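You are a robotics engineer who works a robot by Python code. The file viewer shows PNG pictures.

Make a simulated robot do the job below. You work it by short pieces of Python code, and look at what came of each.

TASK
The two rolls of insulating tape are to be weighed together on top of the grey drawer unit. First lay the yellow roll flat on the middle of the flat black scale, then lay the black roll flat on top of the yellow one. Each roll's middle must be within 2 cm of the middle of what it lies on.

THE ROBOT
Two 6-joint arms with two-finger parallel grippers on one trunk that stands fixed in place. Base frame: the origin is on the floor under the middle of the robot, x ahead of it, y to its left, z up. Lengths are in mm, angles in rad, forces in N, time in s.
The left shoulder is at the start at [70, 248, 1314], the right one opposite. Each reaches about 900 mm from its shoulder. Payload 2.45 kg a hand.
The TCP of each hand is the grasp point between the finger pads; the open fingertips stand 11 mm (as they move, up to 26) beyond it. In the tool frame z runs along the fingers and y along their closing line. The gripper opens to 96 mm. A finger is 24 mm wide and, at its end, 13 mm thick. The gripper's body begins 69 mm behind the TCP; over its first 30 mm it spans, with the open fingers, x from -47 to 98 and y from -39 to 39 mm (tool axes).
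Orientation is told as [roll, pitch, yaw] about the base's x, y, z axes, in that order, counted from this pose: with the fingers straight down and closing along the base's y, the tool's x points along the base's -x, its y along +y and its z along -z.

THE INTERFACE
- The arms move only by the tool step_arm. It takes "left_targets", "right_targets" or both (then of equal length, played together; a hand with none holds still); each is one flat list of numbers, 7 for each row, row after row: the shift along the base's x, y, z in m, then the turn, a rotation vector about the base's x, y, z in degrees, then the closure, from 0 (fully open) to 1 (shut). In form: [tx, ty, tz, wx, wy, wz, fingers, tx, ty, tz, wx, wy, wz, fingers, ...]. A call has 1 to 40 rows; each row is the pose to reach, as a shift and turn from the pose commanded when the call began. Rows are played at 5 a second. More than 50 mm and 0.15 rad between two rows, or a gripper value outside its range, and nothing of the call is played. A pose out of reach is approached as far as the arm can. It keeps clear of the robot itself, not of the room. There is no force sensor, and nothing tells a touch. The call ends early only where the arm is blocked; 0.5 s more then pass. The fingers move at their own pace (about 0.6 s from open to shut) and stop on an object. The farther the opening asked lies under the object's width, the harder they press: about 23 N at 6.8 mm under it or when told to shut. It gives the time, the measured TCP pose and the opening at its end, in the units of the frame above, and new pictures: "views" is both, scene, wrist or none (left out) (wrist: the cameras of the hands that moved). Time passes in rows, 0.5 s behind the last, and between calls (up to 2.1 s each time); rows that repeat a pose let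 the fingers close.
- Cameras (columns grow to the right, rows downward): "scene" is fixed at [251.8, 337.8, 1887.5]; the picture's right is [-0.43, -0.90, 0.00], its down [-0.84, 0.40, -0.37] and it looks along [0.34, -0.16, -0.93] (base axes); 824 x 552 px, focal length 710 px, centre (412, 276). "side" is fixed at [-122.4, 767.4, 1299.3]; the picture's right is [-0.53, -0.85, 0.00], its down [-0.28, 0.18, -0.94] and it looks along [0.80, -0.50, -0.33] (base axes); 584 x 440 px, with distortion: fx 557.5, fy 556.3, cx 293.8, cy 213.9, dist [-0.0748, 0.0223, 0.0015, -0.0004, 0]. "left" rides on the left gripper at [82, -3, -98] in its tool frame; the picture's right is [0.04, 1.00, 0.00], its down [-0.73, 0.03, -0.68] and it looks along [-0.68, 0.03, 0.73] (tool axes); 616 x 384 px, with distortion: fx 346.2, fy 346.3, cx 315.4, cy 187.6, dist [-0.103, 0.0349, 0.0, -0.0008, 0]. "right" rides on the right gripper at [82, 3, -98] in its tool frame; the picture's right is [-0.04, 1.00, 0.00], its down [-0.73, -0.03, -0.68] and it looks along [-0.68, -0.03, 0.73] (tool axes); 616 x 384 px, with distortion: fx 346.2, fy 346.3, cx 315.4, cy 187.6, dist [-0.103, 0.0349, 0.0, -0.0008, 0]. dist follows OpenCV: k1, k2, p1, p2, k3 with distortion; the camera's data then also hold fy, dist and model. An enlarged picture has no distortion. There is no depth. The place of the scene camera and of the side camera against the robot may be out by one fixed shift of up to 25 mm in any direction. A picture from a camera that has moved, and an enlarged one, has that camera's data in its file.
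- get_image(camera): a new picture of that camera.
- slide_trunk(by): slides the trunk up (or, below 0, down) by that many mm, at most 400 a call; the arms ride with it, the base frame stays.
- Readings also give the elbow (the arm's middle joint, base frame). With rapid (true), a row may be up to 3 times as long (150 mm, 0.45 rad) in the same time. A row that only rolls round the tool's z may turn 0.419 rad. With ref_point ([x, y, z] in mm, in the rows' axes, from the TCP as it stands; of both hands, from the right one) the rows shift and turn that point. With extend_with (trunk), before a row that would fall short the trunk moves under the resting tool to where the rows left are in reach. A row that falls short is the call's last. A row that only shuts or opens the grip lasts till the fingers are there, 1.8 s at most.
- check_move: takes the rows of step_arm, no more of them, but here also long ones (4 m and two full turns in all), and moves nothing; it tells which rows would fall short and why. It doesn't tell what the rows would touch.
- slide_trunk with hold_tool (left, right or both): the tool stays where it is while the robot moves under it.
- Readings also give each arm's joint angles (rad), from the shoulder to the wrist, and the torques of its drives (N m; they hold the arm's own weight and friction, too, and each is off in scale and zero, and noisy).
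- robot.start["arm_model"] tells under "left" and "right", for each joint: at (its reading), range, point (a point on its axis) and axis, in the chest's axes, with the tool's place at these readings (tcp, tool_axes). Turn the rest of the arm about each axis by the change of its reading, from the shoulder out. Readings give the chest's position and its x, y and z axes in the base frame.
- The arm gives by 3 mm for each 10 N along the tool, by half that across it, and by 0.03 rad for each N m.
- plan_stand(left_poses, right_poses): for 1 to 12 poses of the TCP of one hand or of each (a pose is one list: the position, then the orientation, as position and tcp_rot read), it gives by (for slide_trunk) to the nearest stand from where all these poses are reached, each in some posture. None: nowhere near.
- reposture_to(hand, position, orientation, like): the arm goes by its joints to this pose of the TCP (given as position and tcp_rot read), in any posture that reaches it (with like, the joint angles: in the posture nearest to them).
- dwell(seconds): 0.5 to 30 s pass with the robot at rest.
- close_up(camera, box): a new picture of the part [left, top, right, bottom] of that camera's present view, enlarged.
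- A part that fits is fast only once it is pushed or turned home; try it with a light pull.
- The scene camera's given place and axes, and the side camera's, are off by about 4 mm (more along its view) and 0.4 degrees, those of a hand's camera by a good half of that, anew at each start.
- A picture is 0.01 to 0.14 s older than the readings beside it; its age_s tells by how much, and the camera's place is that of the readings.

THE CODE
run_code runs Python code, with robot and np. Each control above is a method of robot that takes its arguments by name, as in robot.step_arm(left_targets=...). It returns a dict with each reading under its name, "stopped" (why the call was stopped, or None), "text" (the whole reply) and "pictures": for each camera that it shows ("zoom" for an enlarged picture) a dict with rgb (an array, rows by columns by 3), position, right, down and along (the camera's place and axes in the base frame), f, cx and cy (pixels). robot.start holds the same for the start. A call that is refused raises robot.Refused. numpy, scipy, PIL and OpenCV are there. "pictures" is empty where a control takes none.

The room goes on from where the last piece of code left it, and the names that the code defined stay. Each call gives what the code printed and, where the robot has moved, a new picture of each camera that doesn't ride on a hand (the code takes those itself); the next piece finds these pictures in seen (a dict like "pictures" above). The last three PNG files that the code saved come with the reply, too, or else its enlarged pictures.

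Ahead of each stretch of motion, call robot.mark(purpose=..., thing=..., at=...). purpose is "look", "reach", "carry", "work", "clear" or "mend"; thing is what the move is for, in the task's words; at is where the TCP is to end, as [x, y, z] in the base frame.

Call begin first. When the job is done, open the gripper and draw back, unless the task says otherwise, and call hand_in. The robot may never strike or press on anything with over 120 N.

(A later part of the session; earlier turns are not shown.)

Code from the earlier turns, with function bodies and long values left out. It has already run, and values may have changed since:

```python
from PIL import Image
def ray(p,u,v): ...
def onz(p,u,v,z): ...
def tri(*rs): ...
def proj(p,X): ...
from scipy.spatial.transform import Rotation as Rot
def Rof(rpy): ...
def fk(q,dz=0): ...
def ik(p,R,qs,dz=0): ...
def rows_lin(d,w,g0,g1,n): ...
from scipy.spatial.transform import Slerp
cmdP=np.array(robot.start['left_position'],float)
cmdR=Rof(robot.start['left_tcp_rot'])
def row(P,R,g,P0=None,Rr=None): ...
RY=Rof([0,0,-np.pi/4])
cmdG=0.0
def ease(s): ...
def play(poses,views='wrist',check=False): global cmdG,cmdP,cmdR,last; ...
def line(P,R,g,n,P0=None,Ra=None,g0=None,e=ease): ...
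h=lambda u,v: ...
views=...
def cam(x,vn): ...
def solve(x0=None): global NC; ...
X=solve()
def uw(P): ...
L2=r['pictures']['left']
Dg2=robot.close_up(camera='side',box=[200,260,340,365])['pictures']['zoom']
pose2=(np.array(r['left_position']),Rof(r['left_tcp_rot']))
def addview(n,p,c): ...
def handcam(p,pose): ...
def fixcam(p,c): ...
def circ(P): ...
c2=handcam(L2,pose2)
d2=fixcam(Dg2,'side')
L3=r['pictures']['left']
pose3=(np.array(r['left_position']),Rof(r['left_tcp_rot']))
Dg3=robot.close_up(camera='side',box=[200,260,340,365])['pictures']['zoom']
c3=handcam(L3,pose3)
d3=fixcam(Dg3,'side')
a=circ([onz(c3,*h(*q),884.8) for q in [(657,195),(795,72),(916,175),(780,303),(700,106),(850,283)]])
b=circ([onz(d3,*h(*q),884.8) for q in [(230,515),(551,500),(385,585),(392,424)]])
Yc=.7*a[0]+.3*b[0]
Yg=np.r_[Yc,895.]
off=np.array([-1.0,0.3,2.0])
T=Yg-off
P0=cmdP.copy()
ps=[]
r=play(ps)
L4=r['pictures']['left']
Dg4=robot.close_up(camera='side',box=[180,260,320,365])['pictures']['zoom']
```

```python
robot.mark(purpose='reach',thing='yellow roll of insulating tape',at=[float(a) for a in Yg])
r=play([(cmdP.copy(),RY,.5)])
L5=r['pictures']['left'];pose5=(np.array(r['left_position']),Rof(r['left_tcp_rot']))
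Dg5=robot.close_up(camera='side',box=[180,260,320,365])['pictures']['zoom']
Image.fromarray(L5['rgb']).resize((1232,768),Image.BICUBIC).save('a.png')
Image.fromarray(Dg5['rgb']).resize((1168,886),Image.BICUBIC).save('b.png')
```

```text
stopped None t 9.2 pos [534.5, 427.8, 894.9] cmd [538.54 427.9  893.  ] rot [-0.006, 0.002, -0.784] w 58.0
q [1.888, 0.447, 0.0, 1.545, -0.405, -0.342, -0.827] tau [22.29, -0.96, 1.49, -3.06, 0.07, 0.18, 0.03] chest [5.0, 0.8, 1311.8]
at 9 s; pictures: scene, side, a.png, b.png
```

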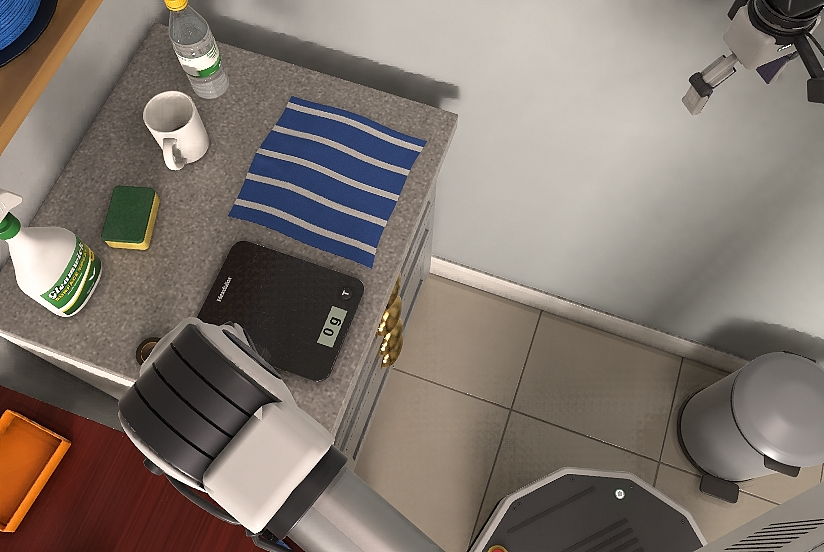

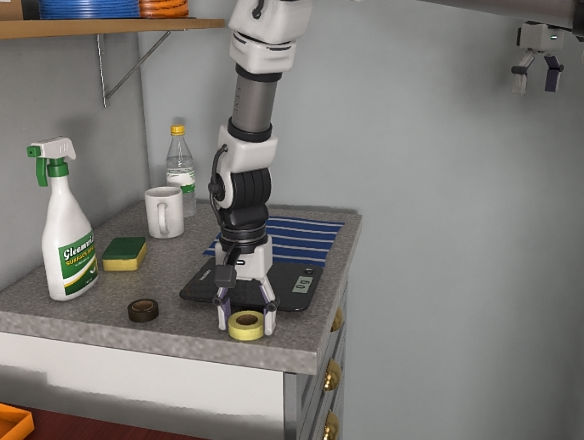

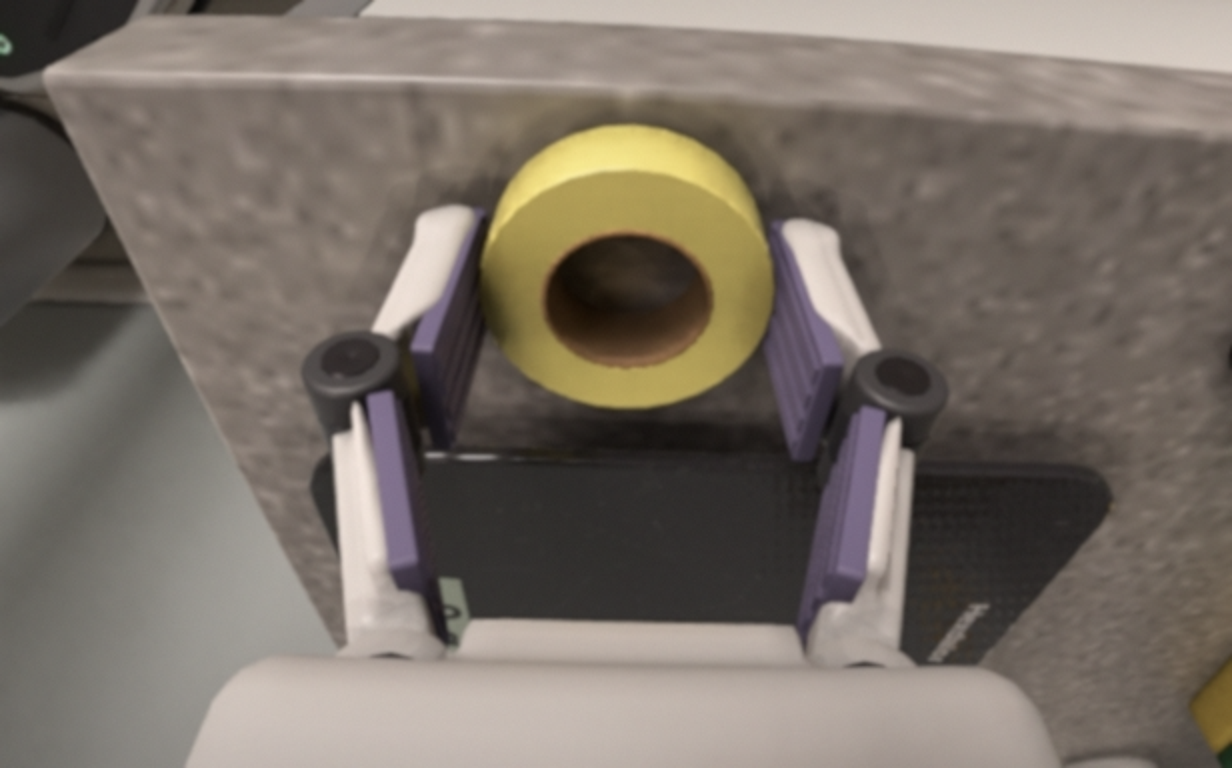

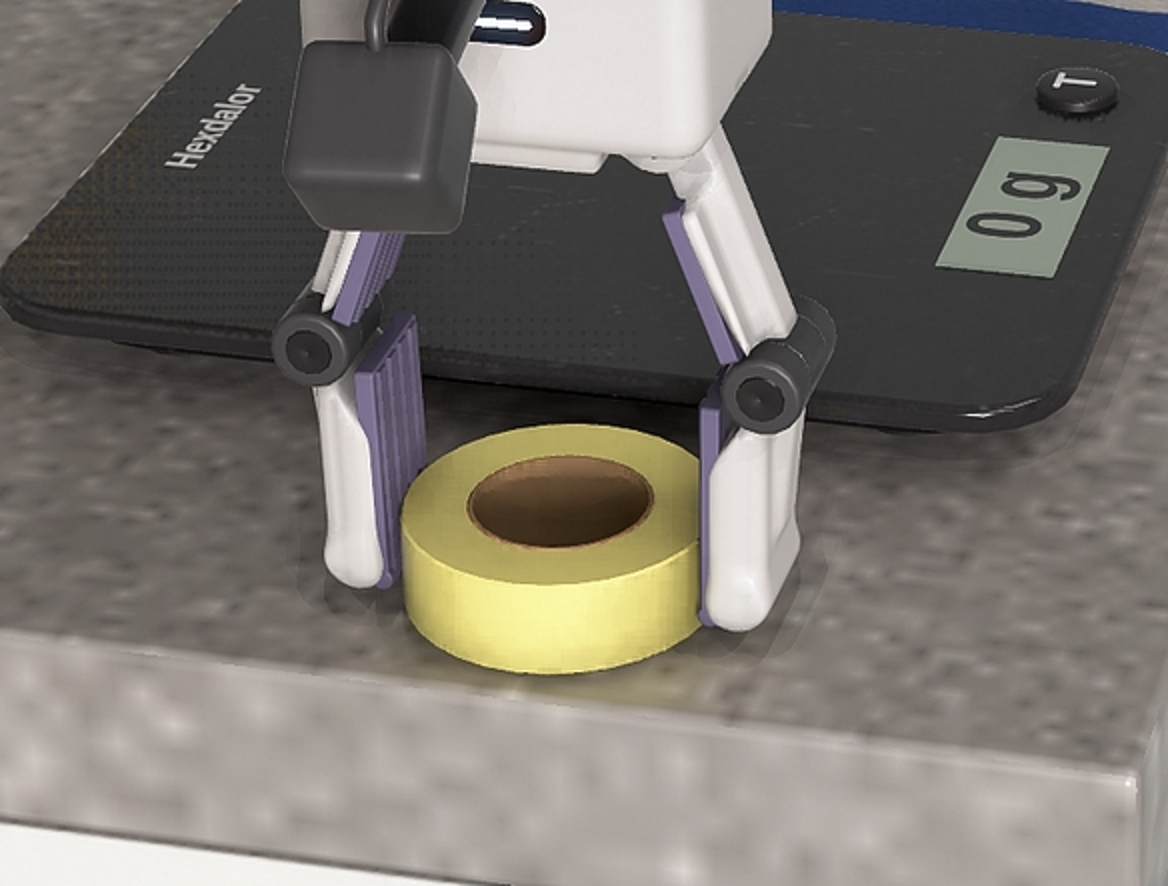

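```python
Cc=np.array([652.0,352.6]);zs=885.0
def path(way,n,Ra=None,Rb=None,g0=None,g1=None,rs=(0,1),gs=(0,1)):
    # smooth Bezier through control points, eased, n rows
    way=np.array(way,float);ts=np.linspace(0,1,400)
    from math import comb
    m=len(way)-1
    B=sum(np.outer(comb(m,i)*ts**i*(1-ts)**(m-i),way[i]) for i in range(m+1))
    L=np.r_[0,np.cumsum(np.linalg.norm(np.diff(B,axis=0),axis=1))];L/=L[-1]
    Ra=cmdR if Ra is None else Ra;Rb=Ra if Rb is None else Rb
    g0=cmdG if g0 is None else g0;g1=g0 if g1 is None else g1
    sl=Slerp([0,1],Rot.from_matrix([Ra,Rb]));out=[]
    for i in range(1,n+1):
        t=i/n;s=.25*t+.75*t*t*(3-2*t)
        P=np.array([np.interp(s,L,B[:,k]) for k in range(3)])
        fr=np.clip((t-rs[0])/(rs[1]-rs[0]),0,1);fg=np.clip((t-gs[0])/(gs[1]-gs[0]),0,1)
        out.append((P,sl(min(1,ease(fr))).as_matrix(),float(g0+(g1-g0)*fg)))
    return out
P0=cmdP.copy();T=np.r_[Cc-[0,0],924.]
ps=path([P0,P0+[0,0,70],P0+[10,-8,50],T+[-10,8,25],T+[0,0,30],T],11)
print(np.array([p[0] for p in ps]));print(play(ps,check=True))
robot.mark(purpose='carry',thing='yellow roll of insulating tape',at=[652.,352.6,913.])
r=play(ps)
L6=r['pictures']['left'];pose6=(np.array(r['left_position']),Rof(r['left_tcp_rot']))
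Dg6=robot.close_up(camera='side',box=[170,220,335,345])['pictures']['zoom']
Image.fromarray(L6['rgb']).resize((1232,768),Image.BICUBIC).save('a.png')
Image.fromarray(Dg6['rgb']).resize((1168,886),Image.BICUBIC).save('b.png')
```

```text
[[538.6  427.86 900.5 ]
 [539.27 427.37 913.65]
 [543.43 424.49 930.36]
 [557.11 415.33 942.23]
 [575.67 403.1  946.32]
 [595.1  390.36 947.56]
 [614.03 377.95 947.5 ]
 [631.32 366.57 946.13]
 [645.41 357.16 941.74]
 [651.55 352.93 931.47]
 [652.   352.6  924.  ]]
every row is in reach
stopped None t 11.8 pos [648.9, 352.9, 925.3] cmd [652.  352.6 924. ] rot [-0.009, 0.001, -0.787] w 58.0
q [1.801, 0.199, 0.0, 1.154, -0.068, -0.644, -0.923] tau [27.36, 1.02, 1.14, -5.53, 0.13, 0.22, 0.05] chest [6.2, 0.1, 1311.9]
at 12 s; pictures: scene, side, a.png, b.png
```

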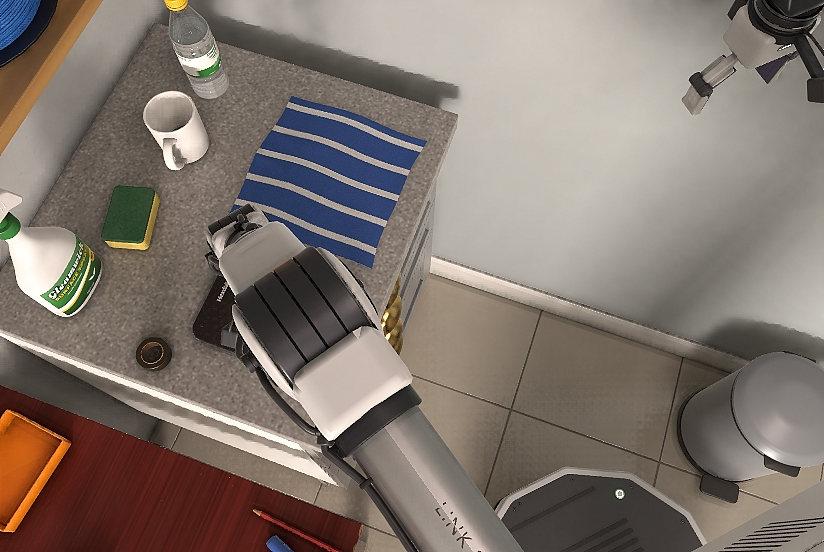

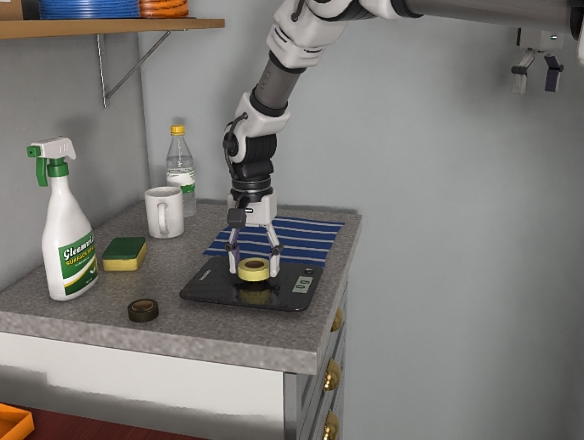

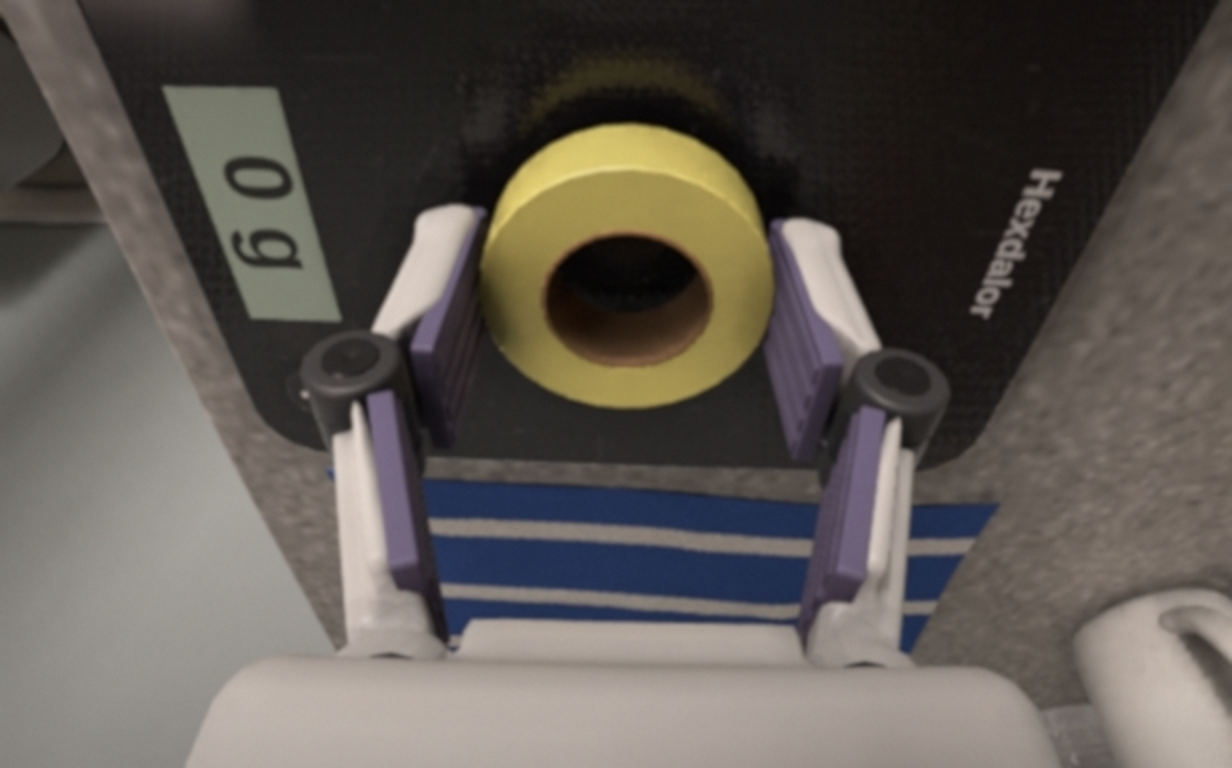

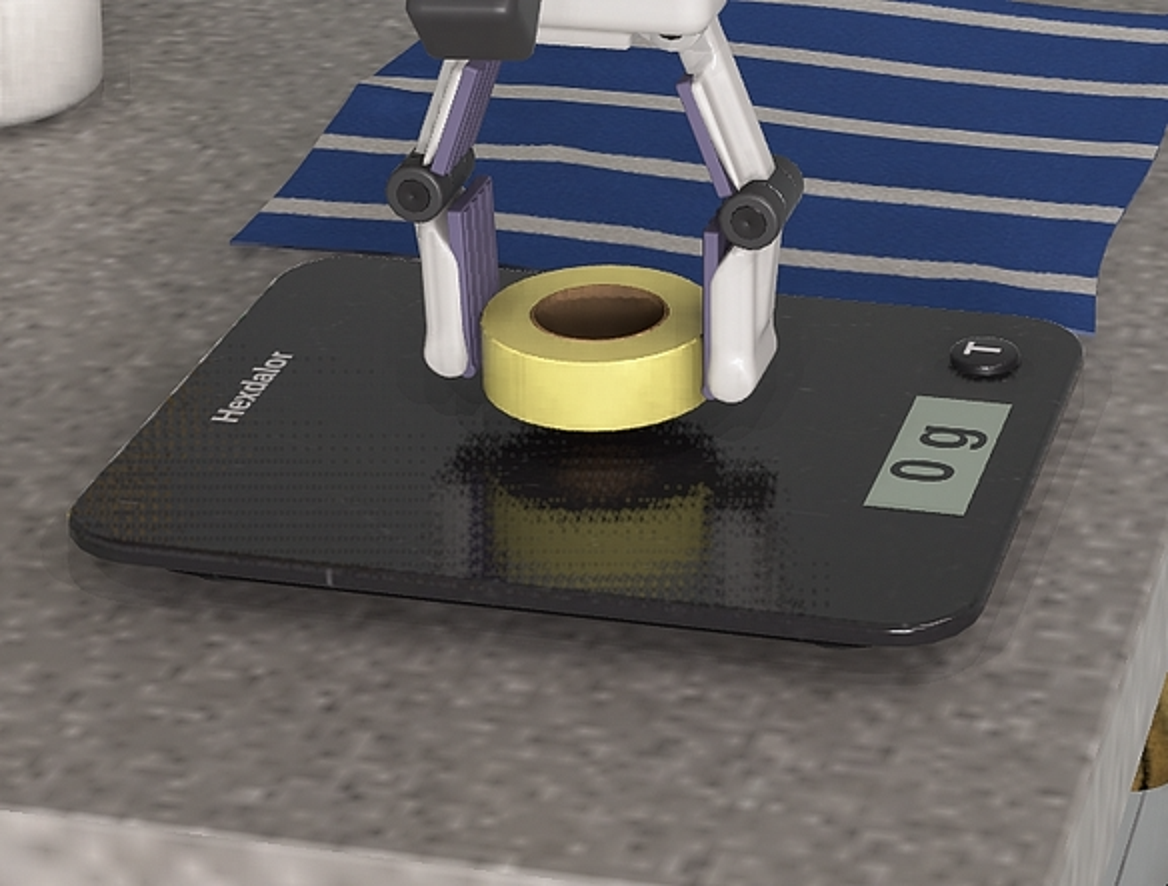

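```python
c6=handcam(L6,pose6);d6=fixcam(Dg6,'side')
for n,a,b in [('d1',(163,86),(964,515)),('d2',(277,88),(864,505)),('d3',(341,321),(916,396)),('d4',(250,318),(1012,404))]:
    print(n,tri(ray(c6,*h(*a)),ray(d6,*h(*b))),onz(c6,*h(*a),885),onz(d6,*h(*b),885))
print('hole',tri(ray(c6,*h(628,302)),ray(d6,*h(600,311))))
for z in(915.2,):
    print(circ([onz(c6,*h(*q),z) for q in [(482,282),(628,169),(773,290),(628,408)]]),circ([onz(c6,*h(*q),z) for q in [(543,297),(628,232),(712,302),(628,367)]]))
    print(circ([onz(d6,*h(*q),z) for q in [(530,313),(600,283),(670,311),(600,340)]]))
print('edges',uw(onz(c6,*h(100,80),885)),uw(onz(c6,*h(240,385),885)),uw(onz(c6,*h(1190,70),885)),uw(onz(c6,*h(1005,400),885)),uw(onz(c6,*h(620,462),885)))
```

```text
d1 (array([561.1 , 305.14, 885.55]), [0.2, 0.2]) [560.91 304.42 885.  ] [561.78 304.9  885.  ]
d2 (array([578.19, 321.98, 885.45]), [0.2, 0.2]) [578.1  321.46 885.  ] [578.79 321.81 885.  ]
d3 (array([620.42, 279.88, 886.08]), [0.5, 0.5]) [620.68 278.13 885.  ] [621.73 279.47 885.  ]
d4 (array([603.24, 262.81, 886.29]), [0.4, 0.4]) [603.36 260.78 885.  ] [604.93 261.97 885.  ]
hole (array([649.89, 352.85, 915.48]), [0.2, 0.2])
(array([650.55, 352.29]), np.float64(28.52185723682029)) (array([650.51, 352.36]), np.float64(16.44490835468438))
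(array([650.45, 352.32]), np.float64(16.91425866381558))
edges [598.8 180.3] [599.74 267.15] [821.15 167.42] [820.43 261.71] [709.91 294.33]
at 12 s; pictures: none, as the robot has not moved
```

```python
robot.mark(purpose='carry',thing='yellow roll of insulating tape',at=[650.,353.,913.])
P0=cmdP.copy();d=np.array([1.3,0.2,-12.3])
r=play([(P0+d*s,RY,cmdG) for s in (.45,.82,1)])
L7=r['pictures']['left'];pose7=(np.array(r['left_position']),Rof(r['left_tcp_rot']))
Dg7=robot.close_up(camera='side',box=[170,220,335,345])['pictures']['zoom']
Sb2=robot.close_up(camera='scene',box=[100,310,235,400])['pictures']['zoom']
Db2=robot.close_up(camera='side',box=[95,275,195,350])['pictures']['zoom']
Image.fromarray(Dg7['rgb']).resize((1168,886),Image.BICUBIC).save('a.png')
Image.fromarray(Sb2['rgb']).save('b.png');Image.fromarray(Db2['rgb']).save('c.png')
```

```text
stopped None t 12.7 pos [649.4, 351.5, 915.2] cmd [653.3 352.8 911.7] rot [-0.006, 0.001, -0.786] w 58.0
q [1.773, 0.197, 0.0, 1.133, -0.059, -0.637, -0.929] tau [27.33, 1.01, 1.07, -5.18, 0.01, 0.08, 0.07] chest [6.2, -0.1, 1311.9]
at 13 s; pictures: scene, side, a.png, b.png, c.png
```

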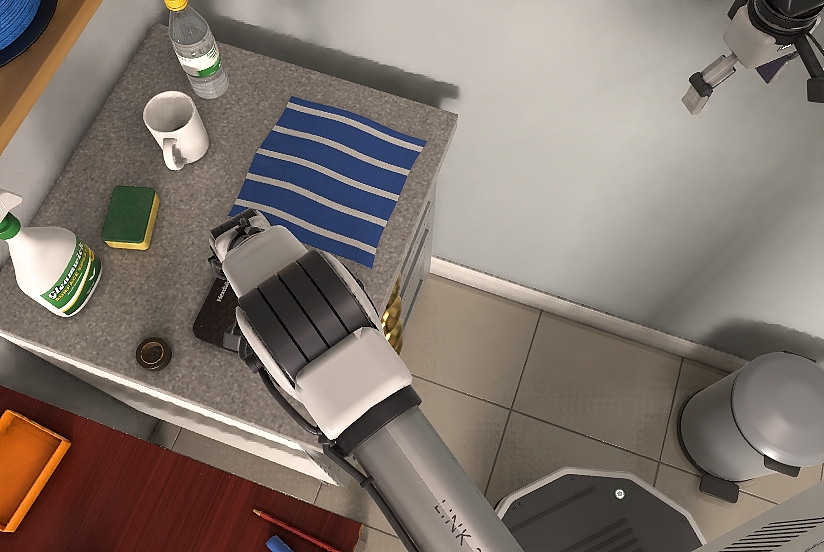

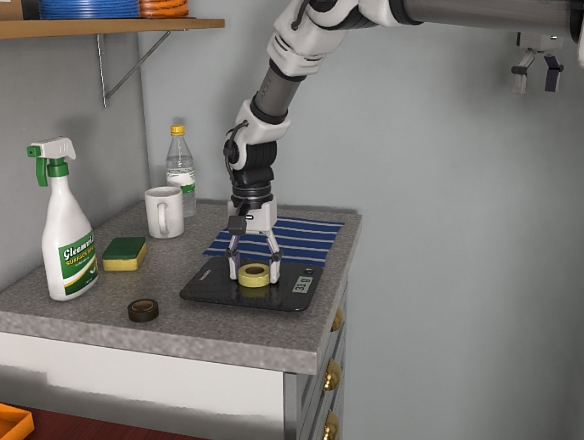

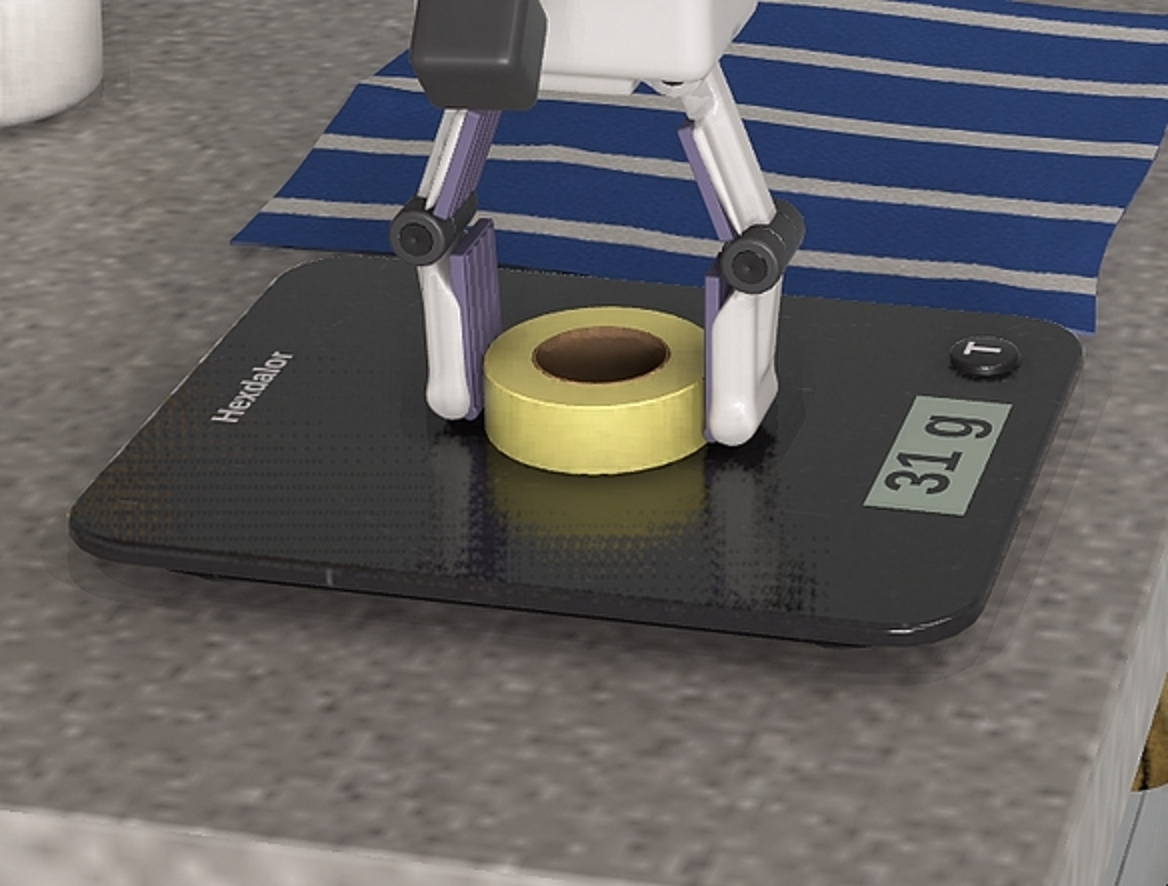

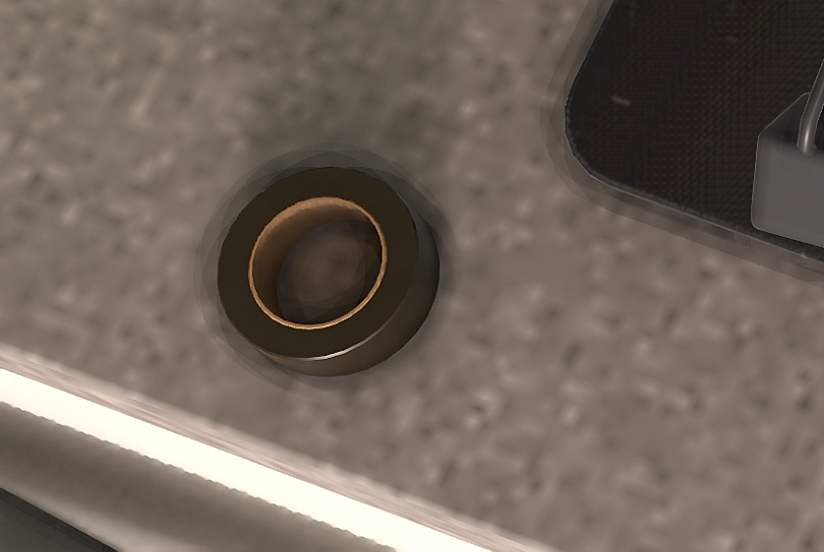

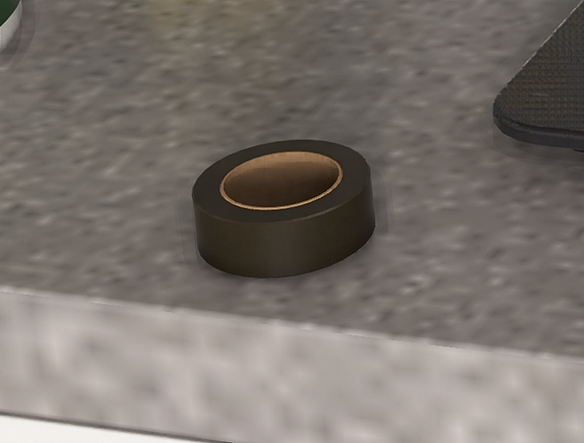

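```python
sb=fixcam(Sb2,'scene');db=fixcam(Db2,'side')
print(circ([onz(sb,*q,884.6) for q in [(218,275),(416,250),(330,167),(305,358)]]),circ([onz(db,*q,884.6) for q in [(192,192),(371,170),(300,139),(265,222)]]))
RB=Rof([0,-.22,-.15])
Bc=np.array([666.,546.3,878.]);Bg=Bc-RB[:,2]*19.0;print('Bg',Bg)
off=np.array([-3.,0,2.])
P0=cmdP.copy();T=Bg-RB[:,2]*40-off
gopen=.2
ps2=path([P0,P0+[0,0,85],P0+[0,10,60],T+[-5,-40,25],T+[-5,0,25],T],13,Rb=RB,g0=gopen,g1=gopen,rs=(.2,.95))
print(np.array([p[0] for p in ps2]))
full=[(P0,RY,gopen)]+ps2+[(Bg-off,RB,gopen),(Bg-off+[0,0,60],RB,gopen),(np.array([650,353,950.]),RB,gopen),(np.array([650,353,932.]),RB,gopen)]
print(play(full,check=True))
q=np.array(last['left_joint angles'])
for P,R,g in full:
    q,e=ik(P,R,q);print(q,round(e,1))
```

```text
(array([666.58, 546.58]), np.float64(23.568204336943374)) (array([666.07, 545.91]), np.float64(23.732595221251486))
Bg [661.9  546.92 896.54]
[[653.3  352.85 919.64]
 [653.3  353.38 933.17]
 [653.26 356.77 950.93]
 [653.1  371.64 965.77]
 [652.84 395.52 969.34]
 [652.59 421.28 968.31]
 [652.4  447.45 965.67]
 [652.3  473.03 962.34]
 [652.36 497.   958.6 ]
 [652.66 518.28 954.32]
 [653.38 535.55 948.91]
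 [654.8  546.22 941.  ]
 [656.27 548.22 933.58]]
every row is in reach
[ 1.73  0.19  0.    1.06 -0.05 -0.67 -0.93] 0.0
[ 1.75  0.19  0.    1.08 -0.06 -0.67 -0.93] 0.0
[ 1.79  0.19  0.    1.11 -0.07 -0.68 -0.92] 0.0
[ 1.83  0.2   0.    1.14 -0.08 -0.68 -0.91] 0.0
[ 1.87  0.24  0.    1.16 -0.09 -0.68 -0.88] 0.0
[ 1.87  0.29  0.    1.16 -0.09 -0.67 -0.87] 0.0
[ 1.87  0.34  0.    1.14 -0.09 -0.66 -0.85] 0.0
[ 1.86  0.39  0.    1.11 -0.07 -0.65 -0.83] 0.0
[ 1.84  0.44  0.    1.08 -0.05 -0.64 -0.81] 0.0
[ 1.82  0.48  0.    1.04 -0.02 -0.64 -0.8 ] 0.0
[ 1.8   0.51  0.    1.    0.01 -0.64 -0.79] 0.0
[ 1.77  0.53  0.    0.96  0.05 -0.64 -0.78] 0.0
[ 1.74  0.54  0.    0.91  0.09 -0.64 -0.77] 0.0
[ 1.71  0.54  0.    0.88  0.12 -0.64 -0.78] 0.0
[ 1.56  0.5   0.    0.71  0.22 -0.69 -0.81] 0.0
[ 1.74  0.53  0.    0.87  0.08 -0.68 -0.74] 0.0
[ 1.91  0.24  0.    1.38  0.01 -0.32 -0.4 ] 0.0
[ 1.86  0.24  0.    1.35  0.05 -0.3  -0.43] 0.0
at 13 s; pictures: scene, side
```

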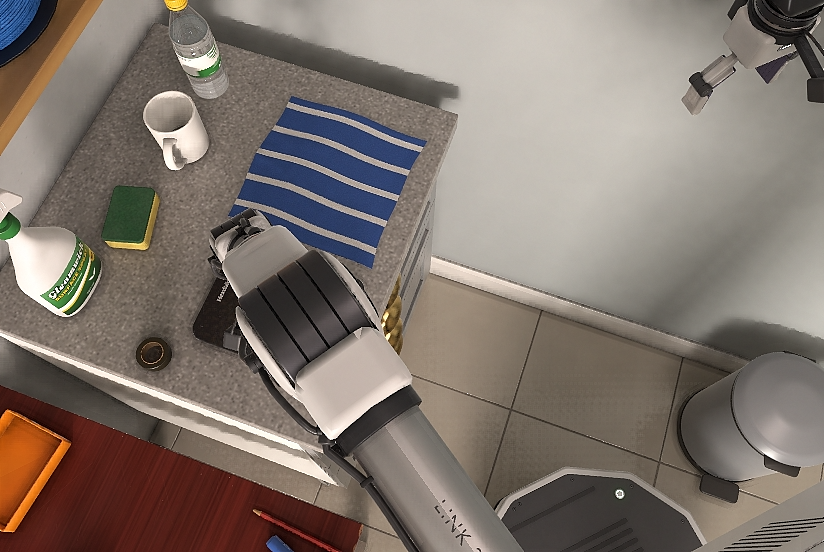

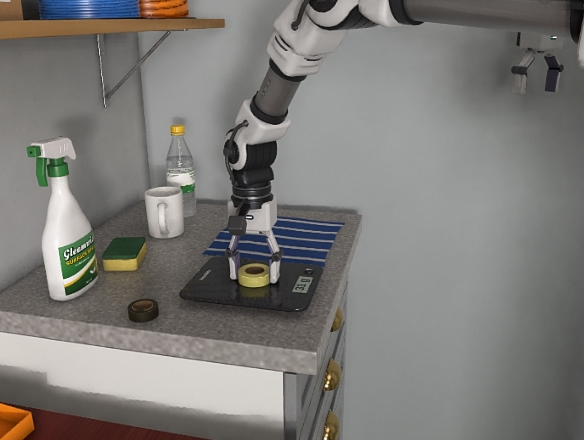

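```python
robot.mark(purpose='clear',thing='yellow roll of insulating tape',at=[650.,352.,915.])
r=play([(P0,RY,gopen)],views='none')
assert r['left_grip_width']>70
robot.mark(purpose='reach',thing='black roll of insulating tape',at=[float(a) for a in Bg])
r=play(ps2)
L8=r['pictures']['left'];pose8=(np.array(r['left_position']),Rof(r['left_tcp_rot']))
Dg8=robot.close_up(camera='side',box=[95,200,330,350])['pictures']['zoom']
Image.fromarray(L8['rgb']).resize((1232,768),Image.BICUBIC).save('a.png')
Image.fromarray(Dg8['rgb']).resize((1168,886),Image.BICUBIC).save('b.png');print(Dg8['rgb'].shape)
```

```text
stopped None t 13.3 pos [649.3, 351.3, 915.1] cmd [653.3 352.8 911.7] rot [0.002, 0.003, -0.785] w 76.7
q [1.773, 0.194, 0.0, 1.136, -0.072, -0.63, -0.918] tau [26.9, 0.15, 1.34, -5.24, -0.02, 0.12, 0.03] chest [6.1, -0.2, 1311.9]
stopped None t 16.4 pos [654.2, 547.7, 934.8] cmd [656.27 548.22 933.58] rot [0.002, -0.218, -0.153] w 76.7
q [1.758, 0.553, 0.0, 0.956, 0.077, -0.602, -0.768] tau [24.76, 0.0, 1.35, -6.39, 0.05, 0.41, 0.09] chest [5.5, 1.0, 1311.7]
(443, 584, 3)
at 16 s; pictures: scene, side, a.png, b.png
```

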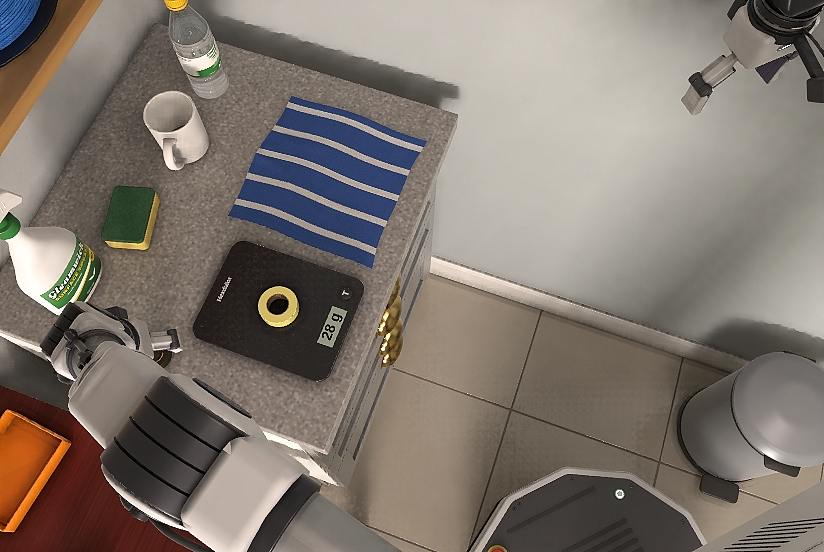

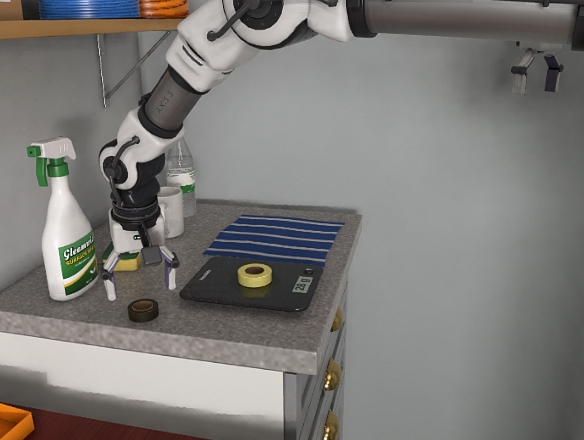

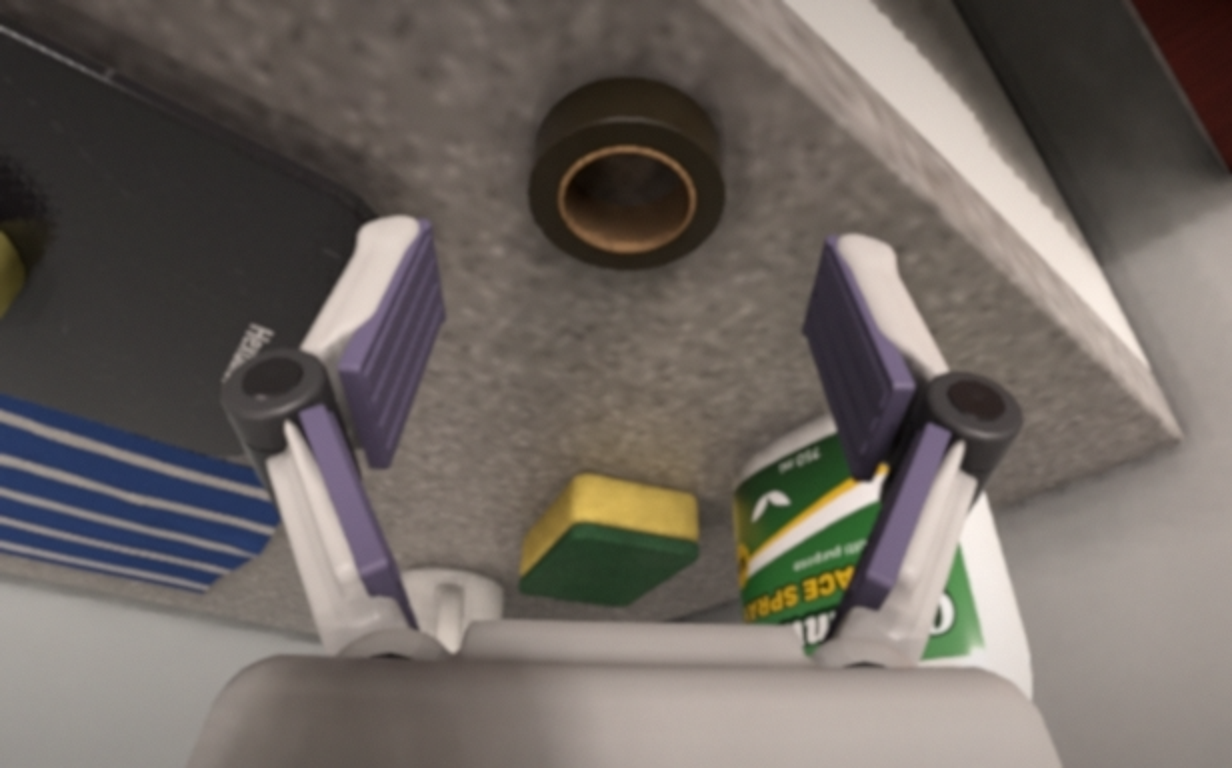

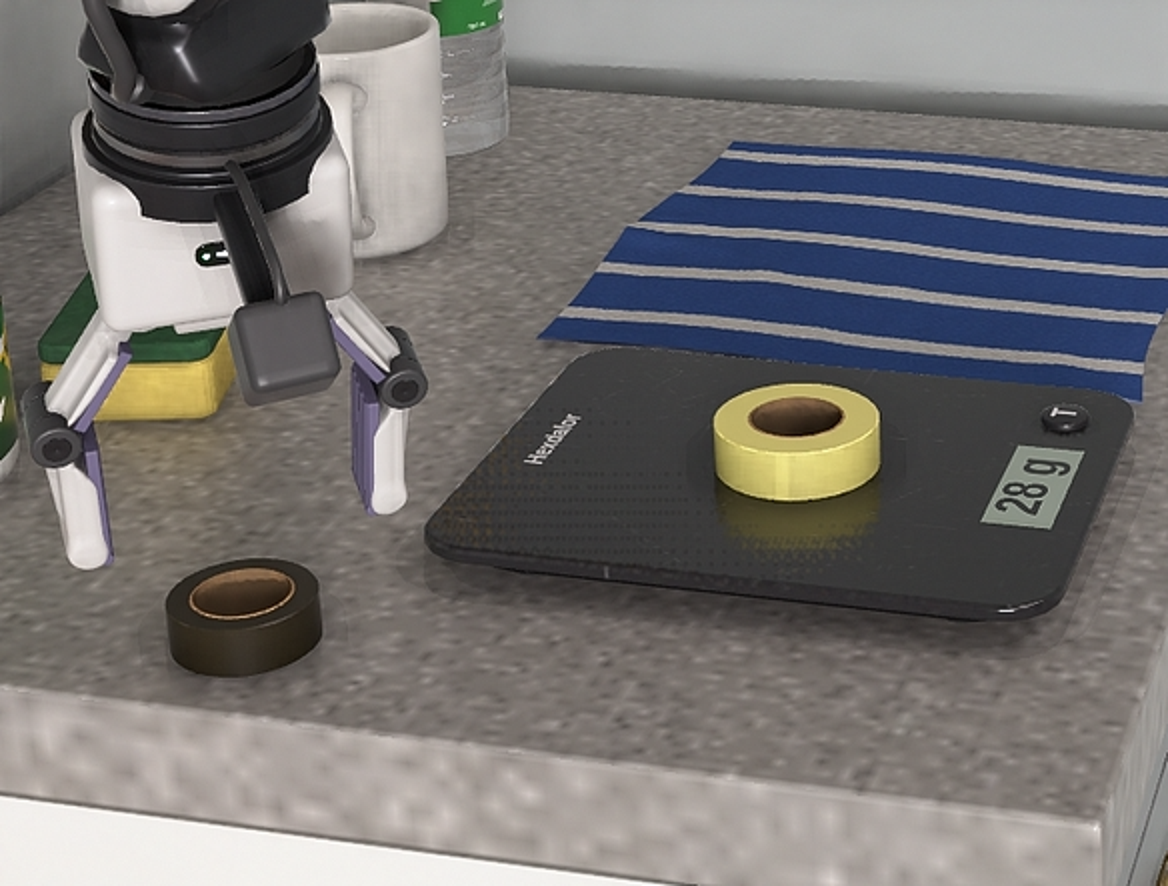

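```python
c8=handcam(L8,pose8);d8=fixcam(Dg8,'side')
print('hole',tri(ray(c8,*h(627,200)),ray(d8,*h(242,593)),ray(sb,318,263)))
print(circ([onz(c8,*h(*q),884.6) for q in [(559,197),(628,146),(696,198),(627,252)]]),circ([onz(c8,*h(*q),884.6) for q in [(529,192),(628,118),(725,196),(627,269)]]))
for zb in (865,866.5,868):print('bottom',zb,np.linalg.norm(onz(c8,*h(628,77),zb)[:2]-[666.3,546.3]),np.linalg.norm(onz(d8,*h(240,677),zb)[:2]-[666.3,546.3]))
Sc=robot.close_up(camera='scene',box=[180,230,380,390])['pictures']['zoom'];sc=fixcam(Sc,'scene')
Image.fromarray(Sc['rgb']).save('a.png')
print('Y',circ([onz(d8,*h(*q),904.5) for q in [(714,418),(880,415),(797,383),(797,451)]]))
```

```text
hole (array([666.04, 546.61, 884.58]), [0.5, 0.4, 0.2])
(array([666.79, 547.12]), np.float64(16.608526720247017)) (array([666.33, 547.05]), np.float64(23.544138892934626))
bottom 865 21.322581060776816 19.005007894303542
bottom 866.5 22.24509705727443 21.672602059758557
bottom 868 23.167633655083986 24.34790587369548
Y (array([649.06, 353.07]), np.float64(28.429786419388854))
at 16 s; pictures: a.png
```

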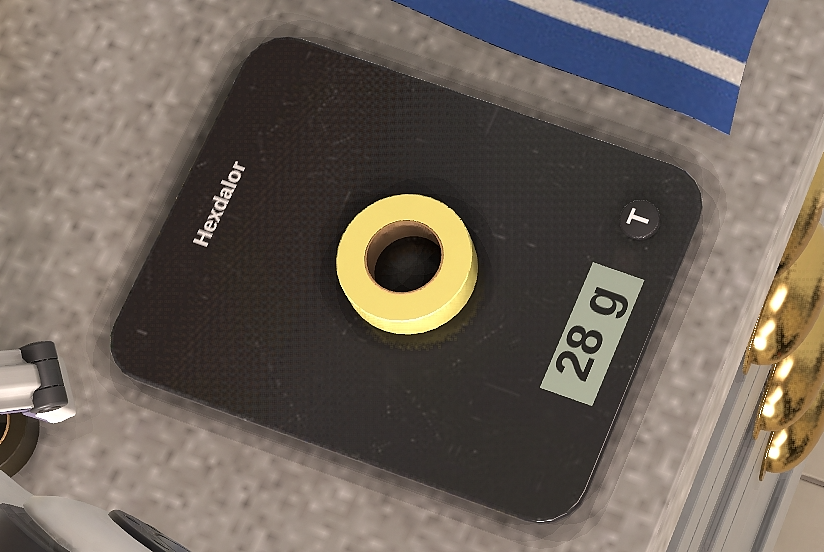

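```python
Yt=tri(ray(sc,404,257),ray(d8,*h(797,416)));print('yellow top',Yt)
Bc=np.array([666.2,546.8,878.5]);Bg=Bc-RB[:,2]*19.0
off=np.array(last['left_position'])-cmdP+[-.5,0,.7]
robot.mark(purpose='reach',thing='black roll of insulating tape',at=[float(a) for a in Bg])
r=play(line(Bg-off,RB,cmdG,5))
print(Bg)
L9=r['pictures']['left'];pose9=(np.array(r['left_position']),Rof(r['left_tcp_rot']))
Dg9=robot.close_up(camera='side',box=[80,250,210,350])['pictures']['zoom']
Image.fromarray(L9['rgb']).resize((1232,768),Image.BICUBIC).save('a.png')
Image.fromarray(Dg9['rgb']).resize((1168,886),Image.BICUBIC).save('b.png')
```

```text
yellow top (array([650.65, 352.4 , 903.77]), [0.1, 0.1])
stopped None t 18.5 pos [661.8, 548.8, 898.0] cmd [664.67 547.94 895.12] rot [0.004, -0.218, -0.153] w 76.7
q [1.616, 0.52, 0.0, 0.805, 0.19, -0.637, -0.819] tau [25.07, 1.65, 1.04, -6.92, 0.12, 0.26, 0.06] chest [5.5, 1.2, 1311.7]
[662.1  547.42 897.04]
at 18 s; pictures: scene, side, a.png, b.png
```

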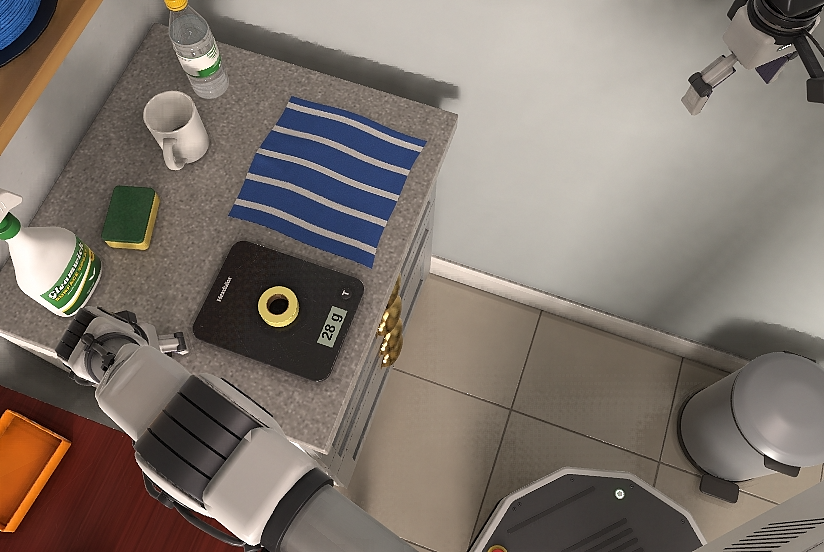

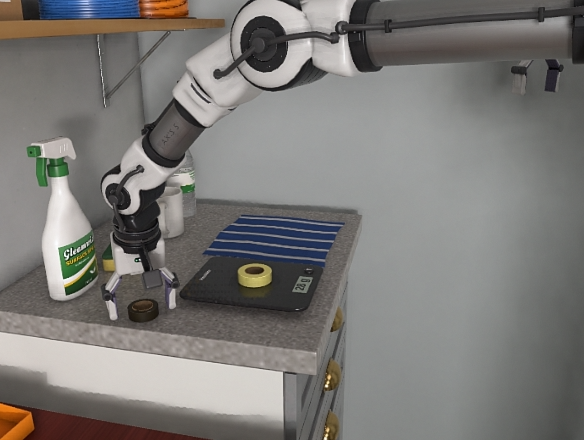

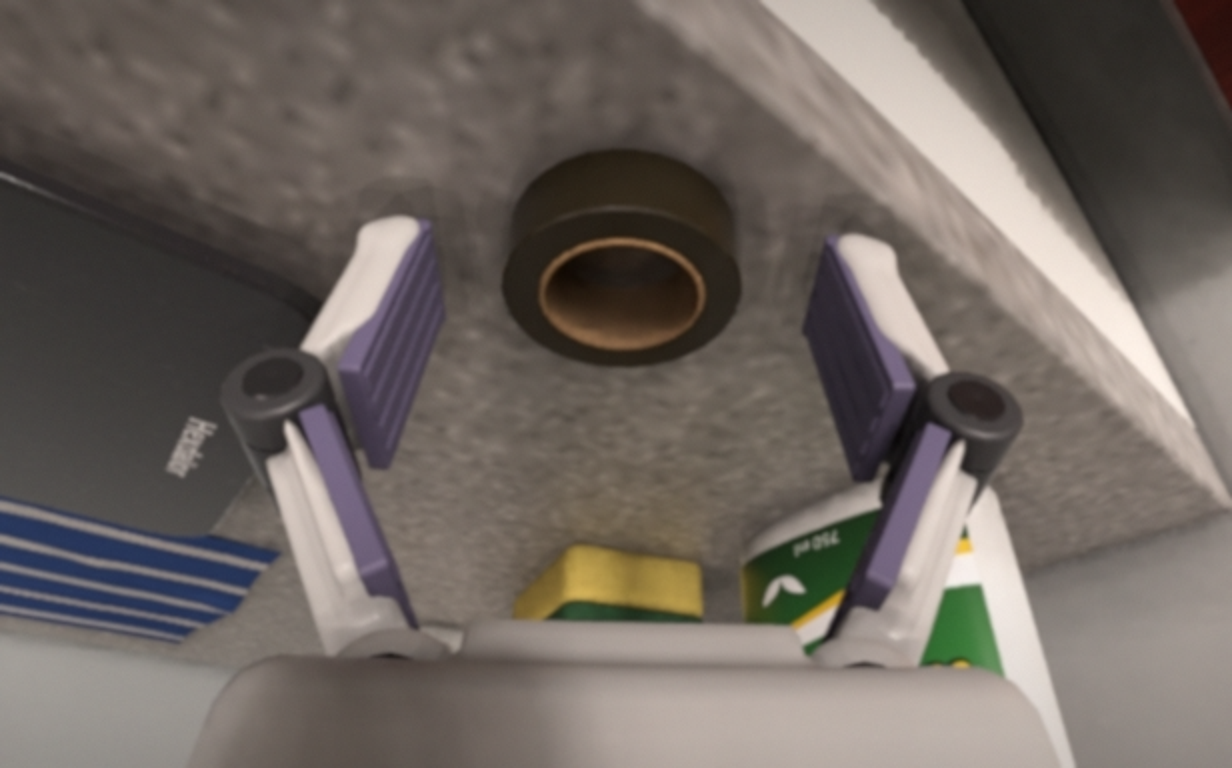

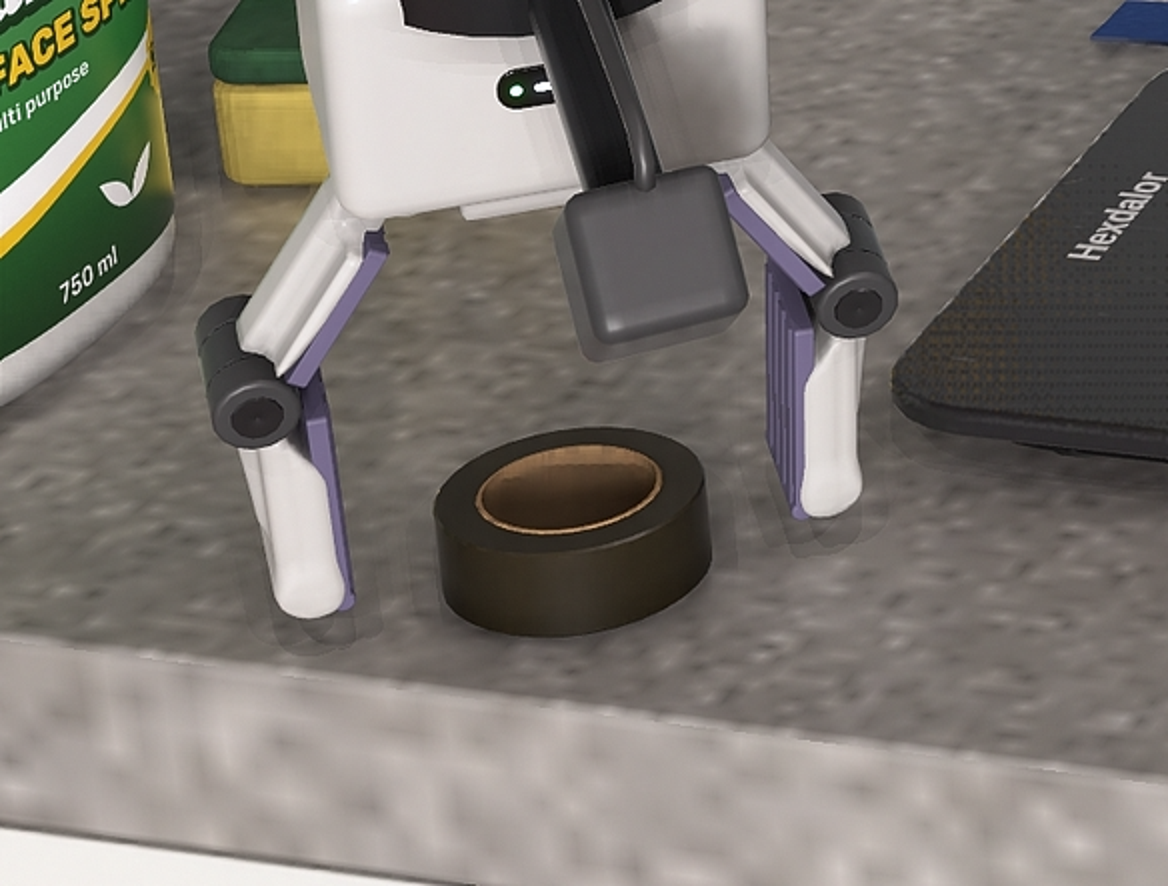

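```python
r=play([(cmdP.copy(),RB,.6)])
L10=r['pictures']['left'];pose10=(np.array(r['left_position']),Rof(r['left_tcp_rot']))
Dg10=robot.close_up(camera='side',box=[80,250,210,350])['pictures']['zoom']
Image.fromarray(L10['rgb']).resize((1232,768),Image.BICUBIC).save('a.png')
Image.fromarray(Dg10['rgb']).resize((1168,886),Image.BICUBIC).save('b.png')
```

```text
stopped None t 19.0 pos [662.5, 547.6, 898.2] cmd [664.67 547.94 895.12] rot [0.002, -0.218, -0.153] w 47.7
q [1.616, 0.52, 0.0, 0.803, 0.19, -0.639, -0.819] tau [23.49, 0.83, 1.01, -6.64, 0.14, 0.26, 0.04] chest [5.1, 0.9, 1311.8]
at 19 s; pictures: scene, side, a.png, b.png
```

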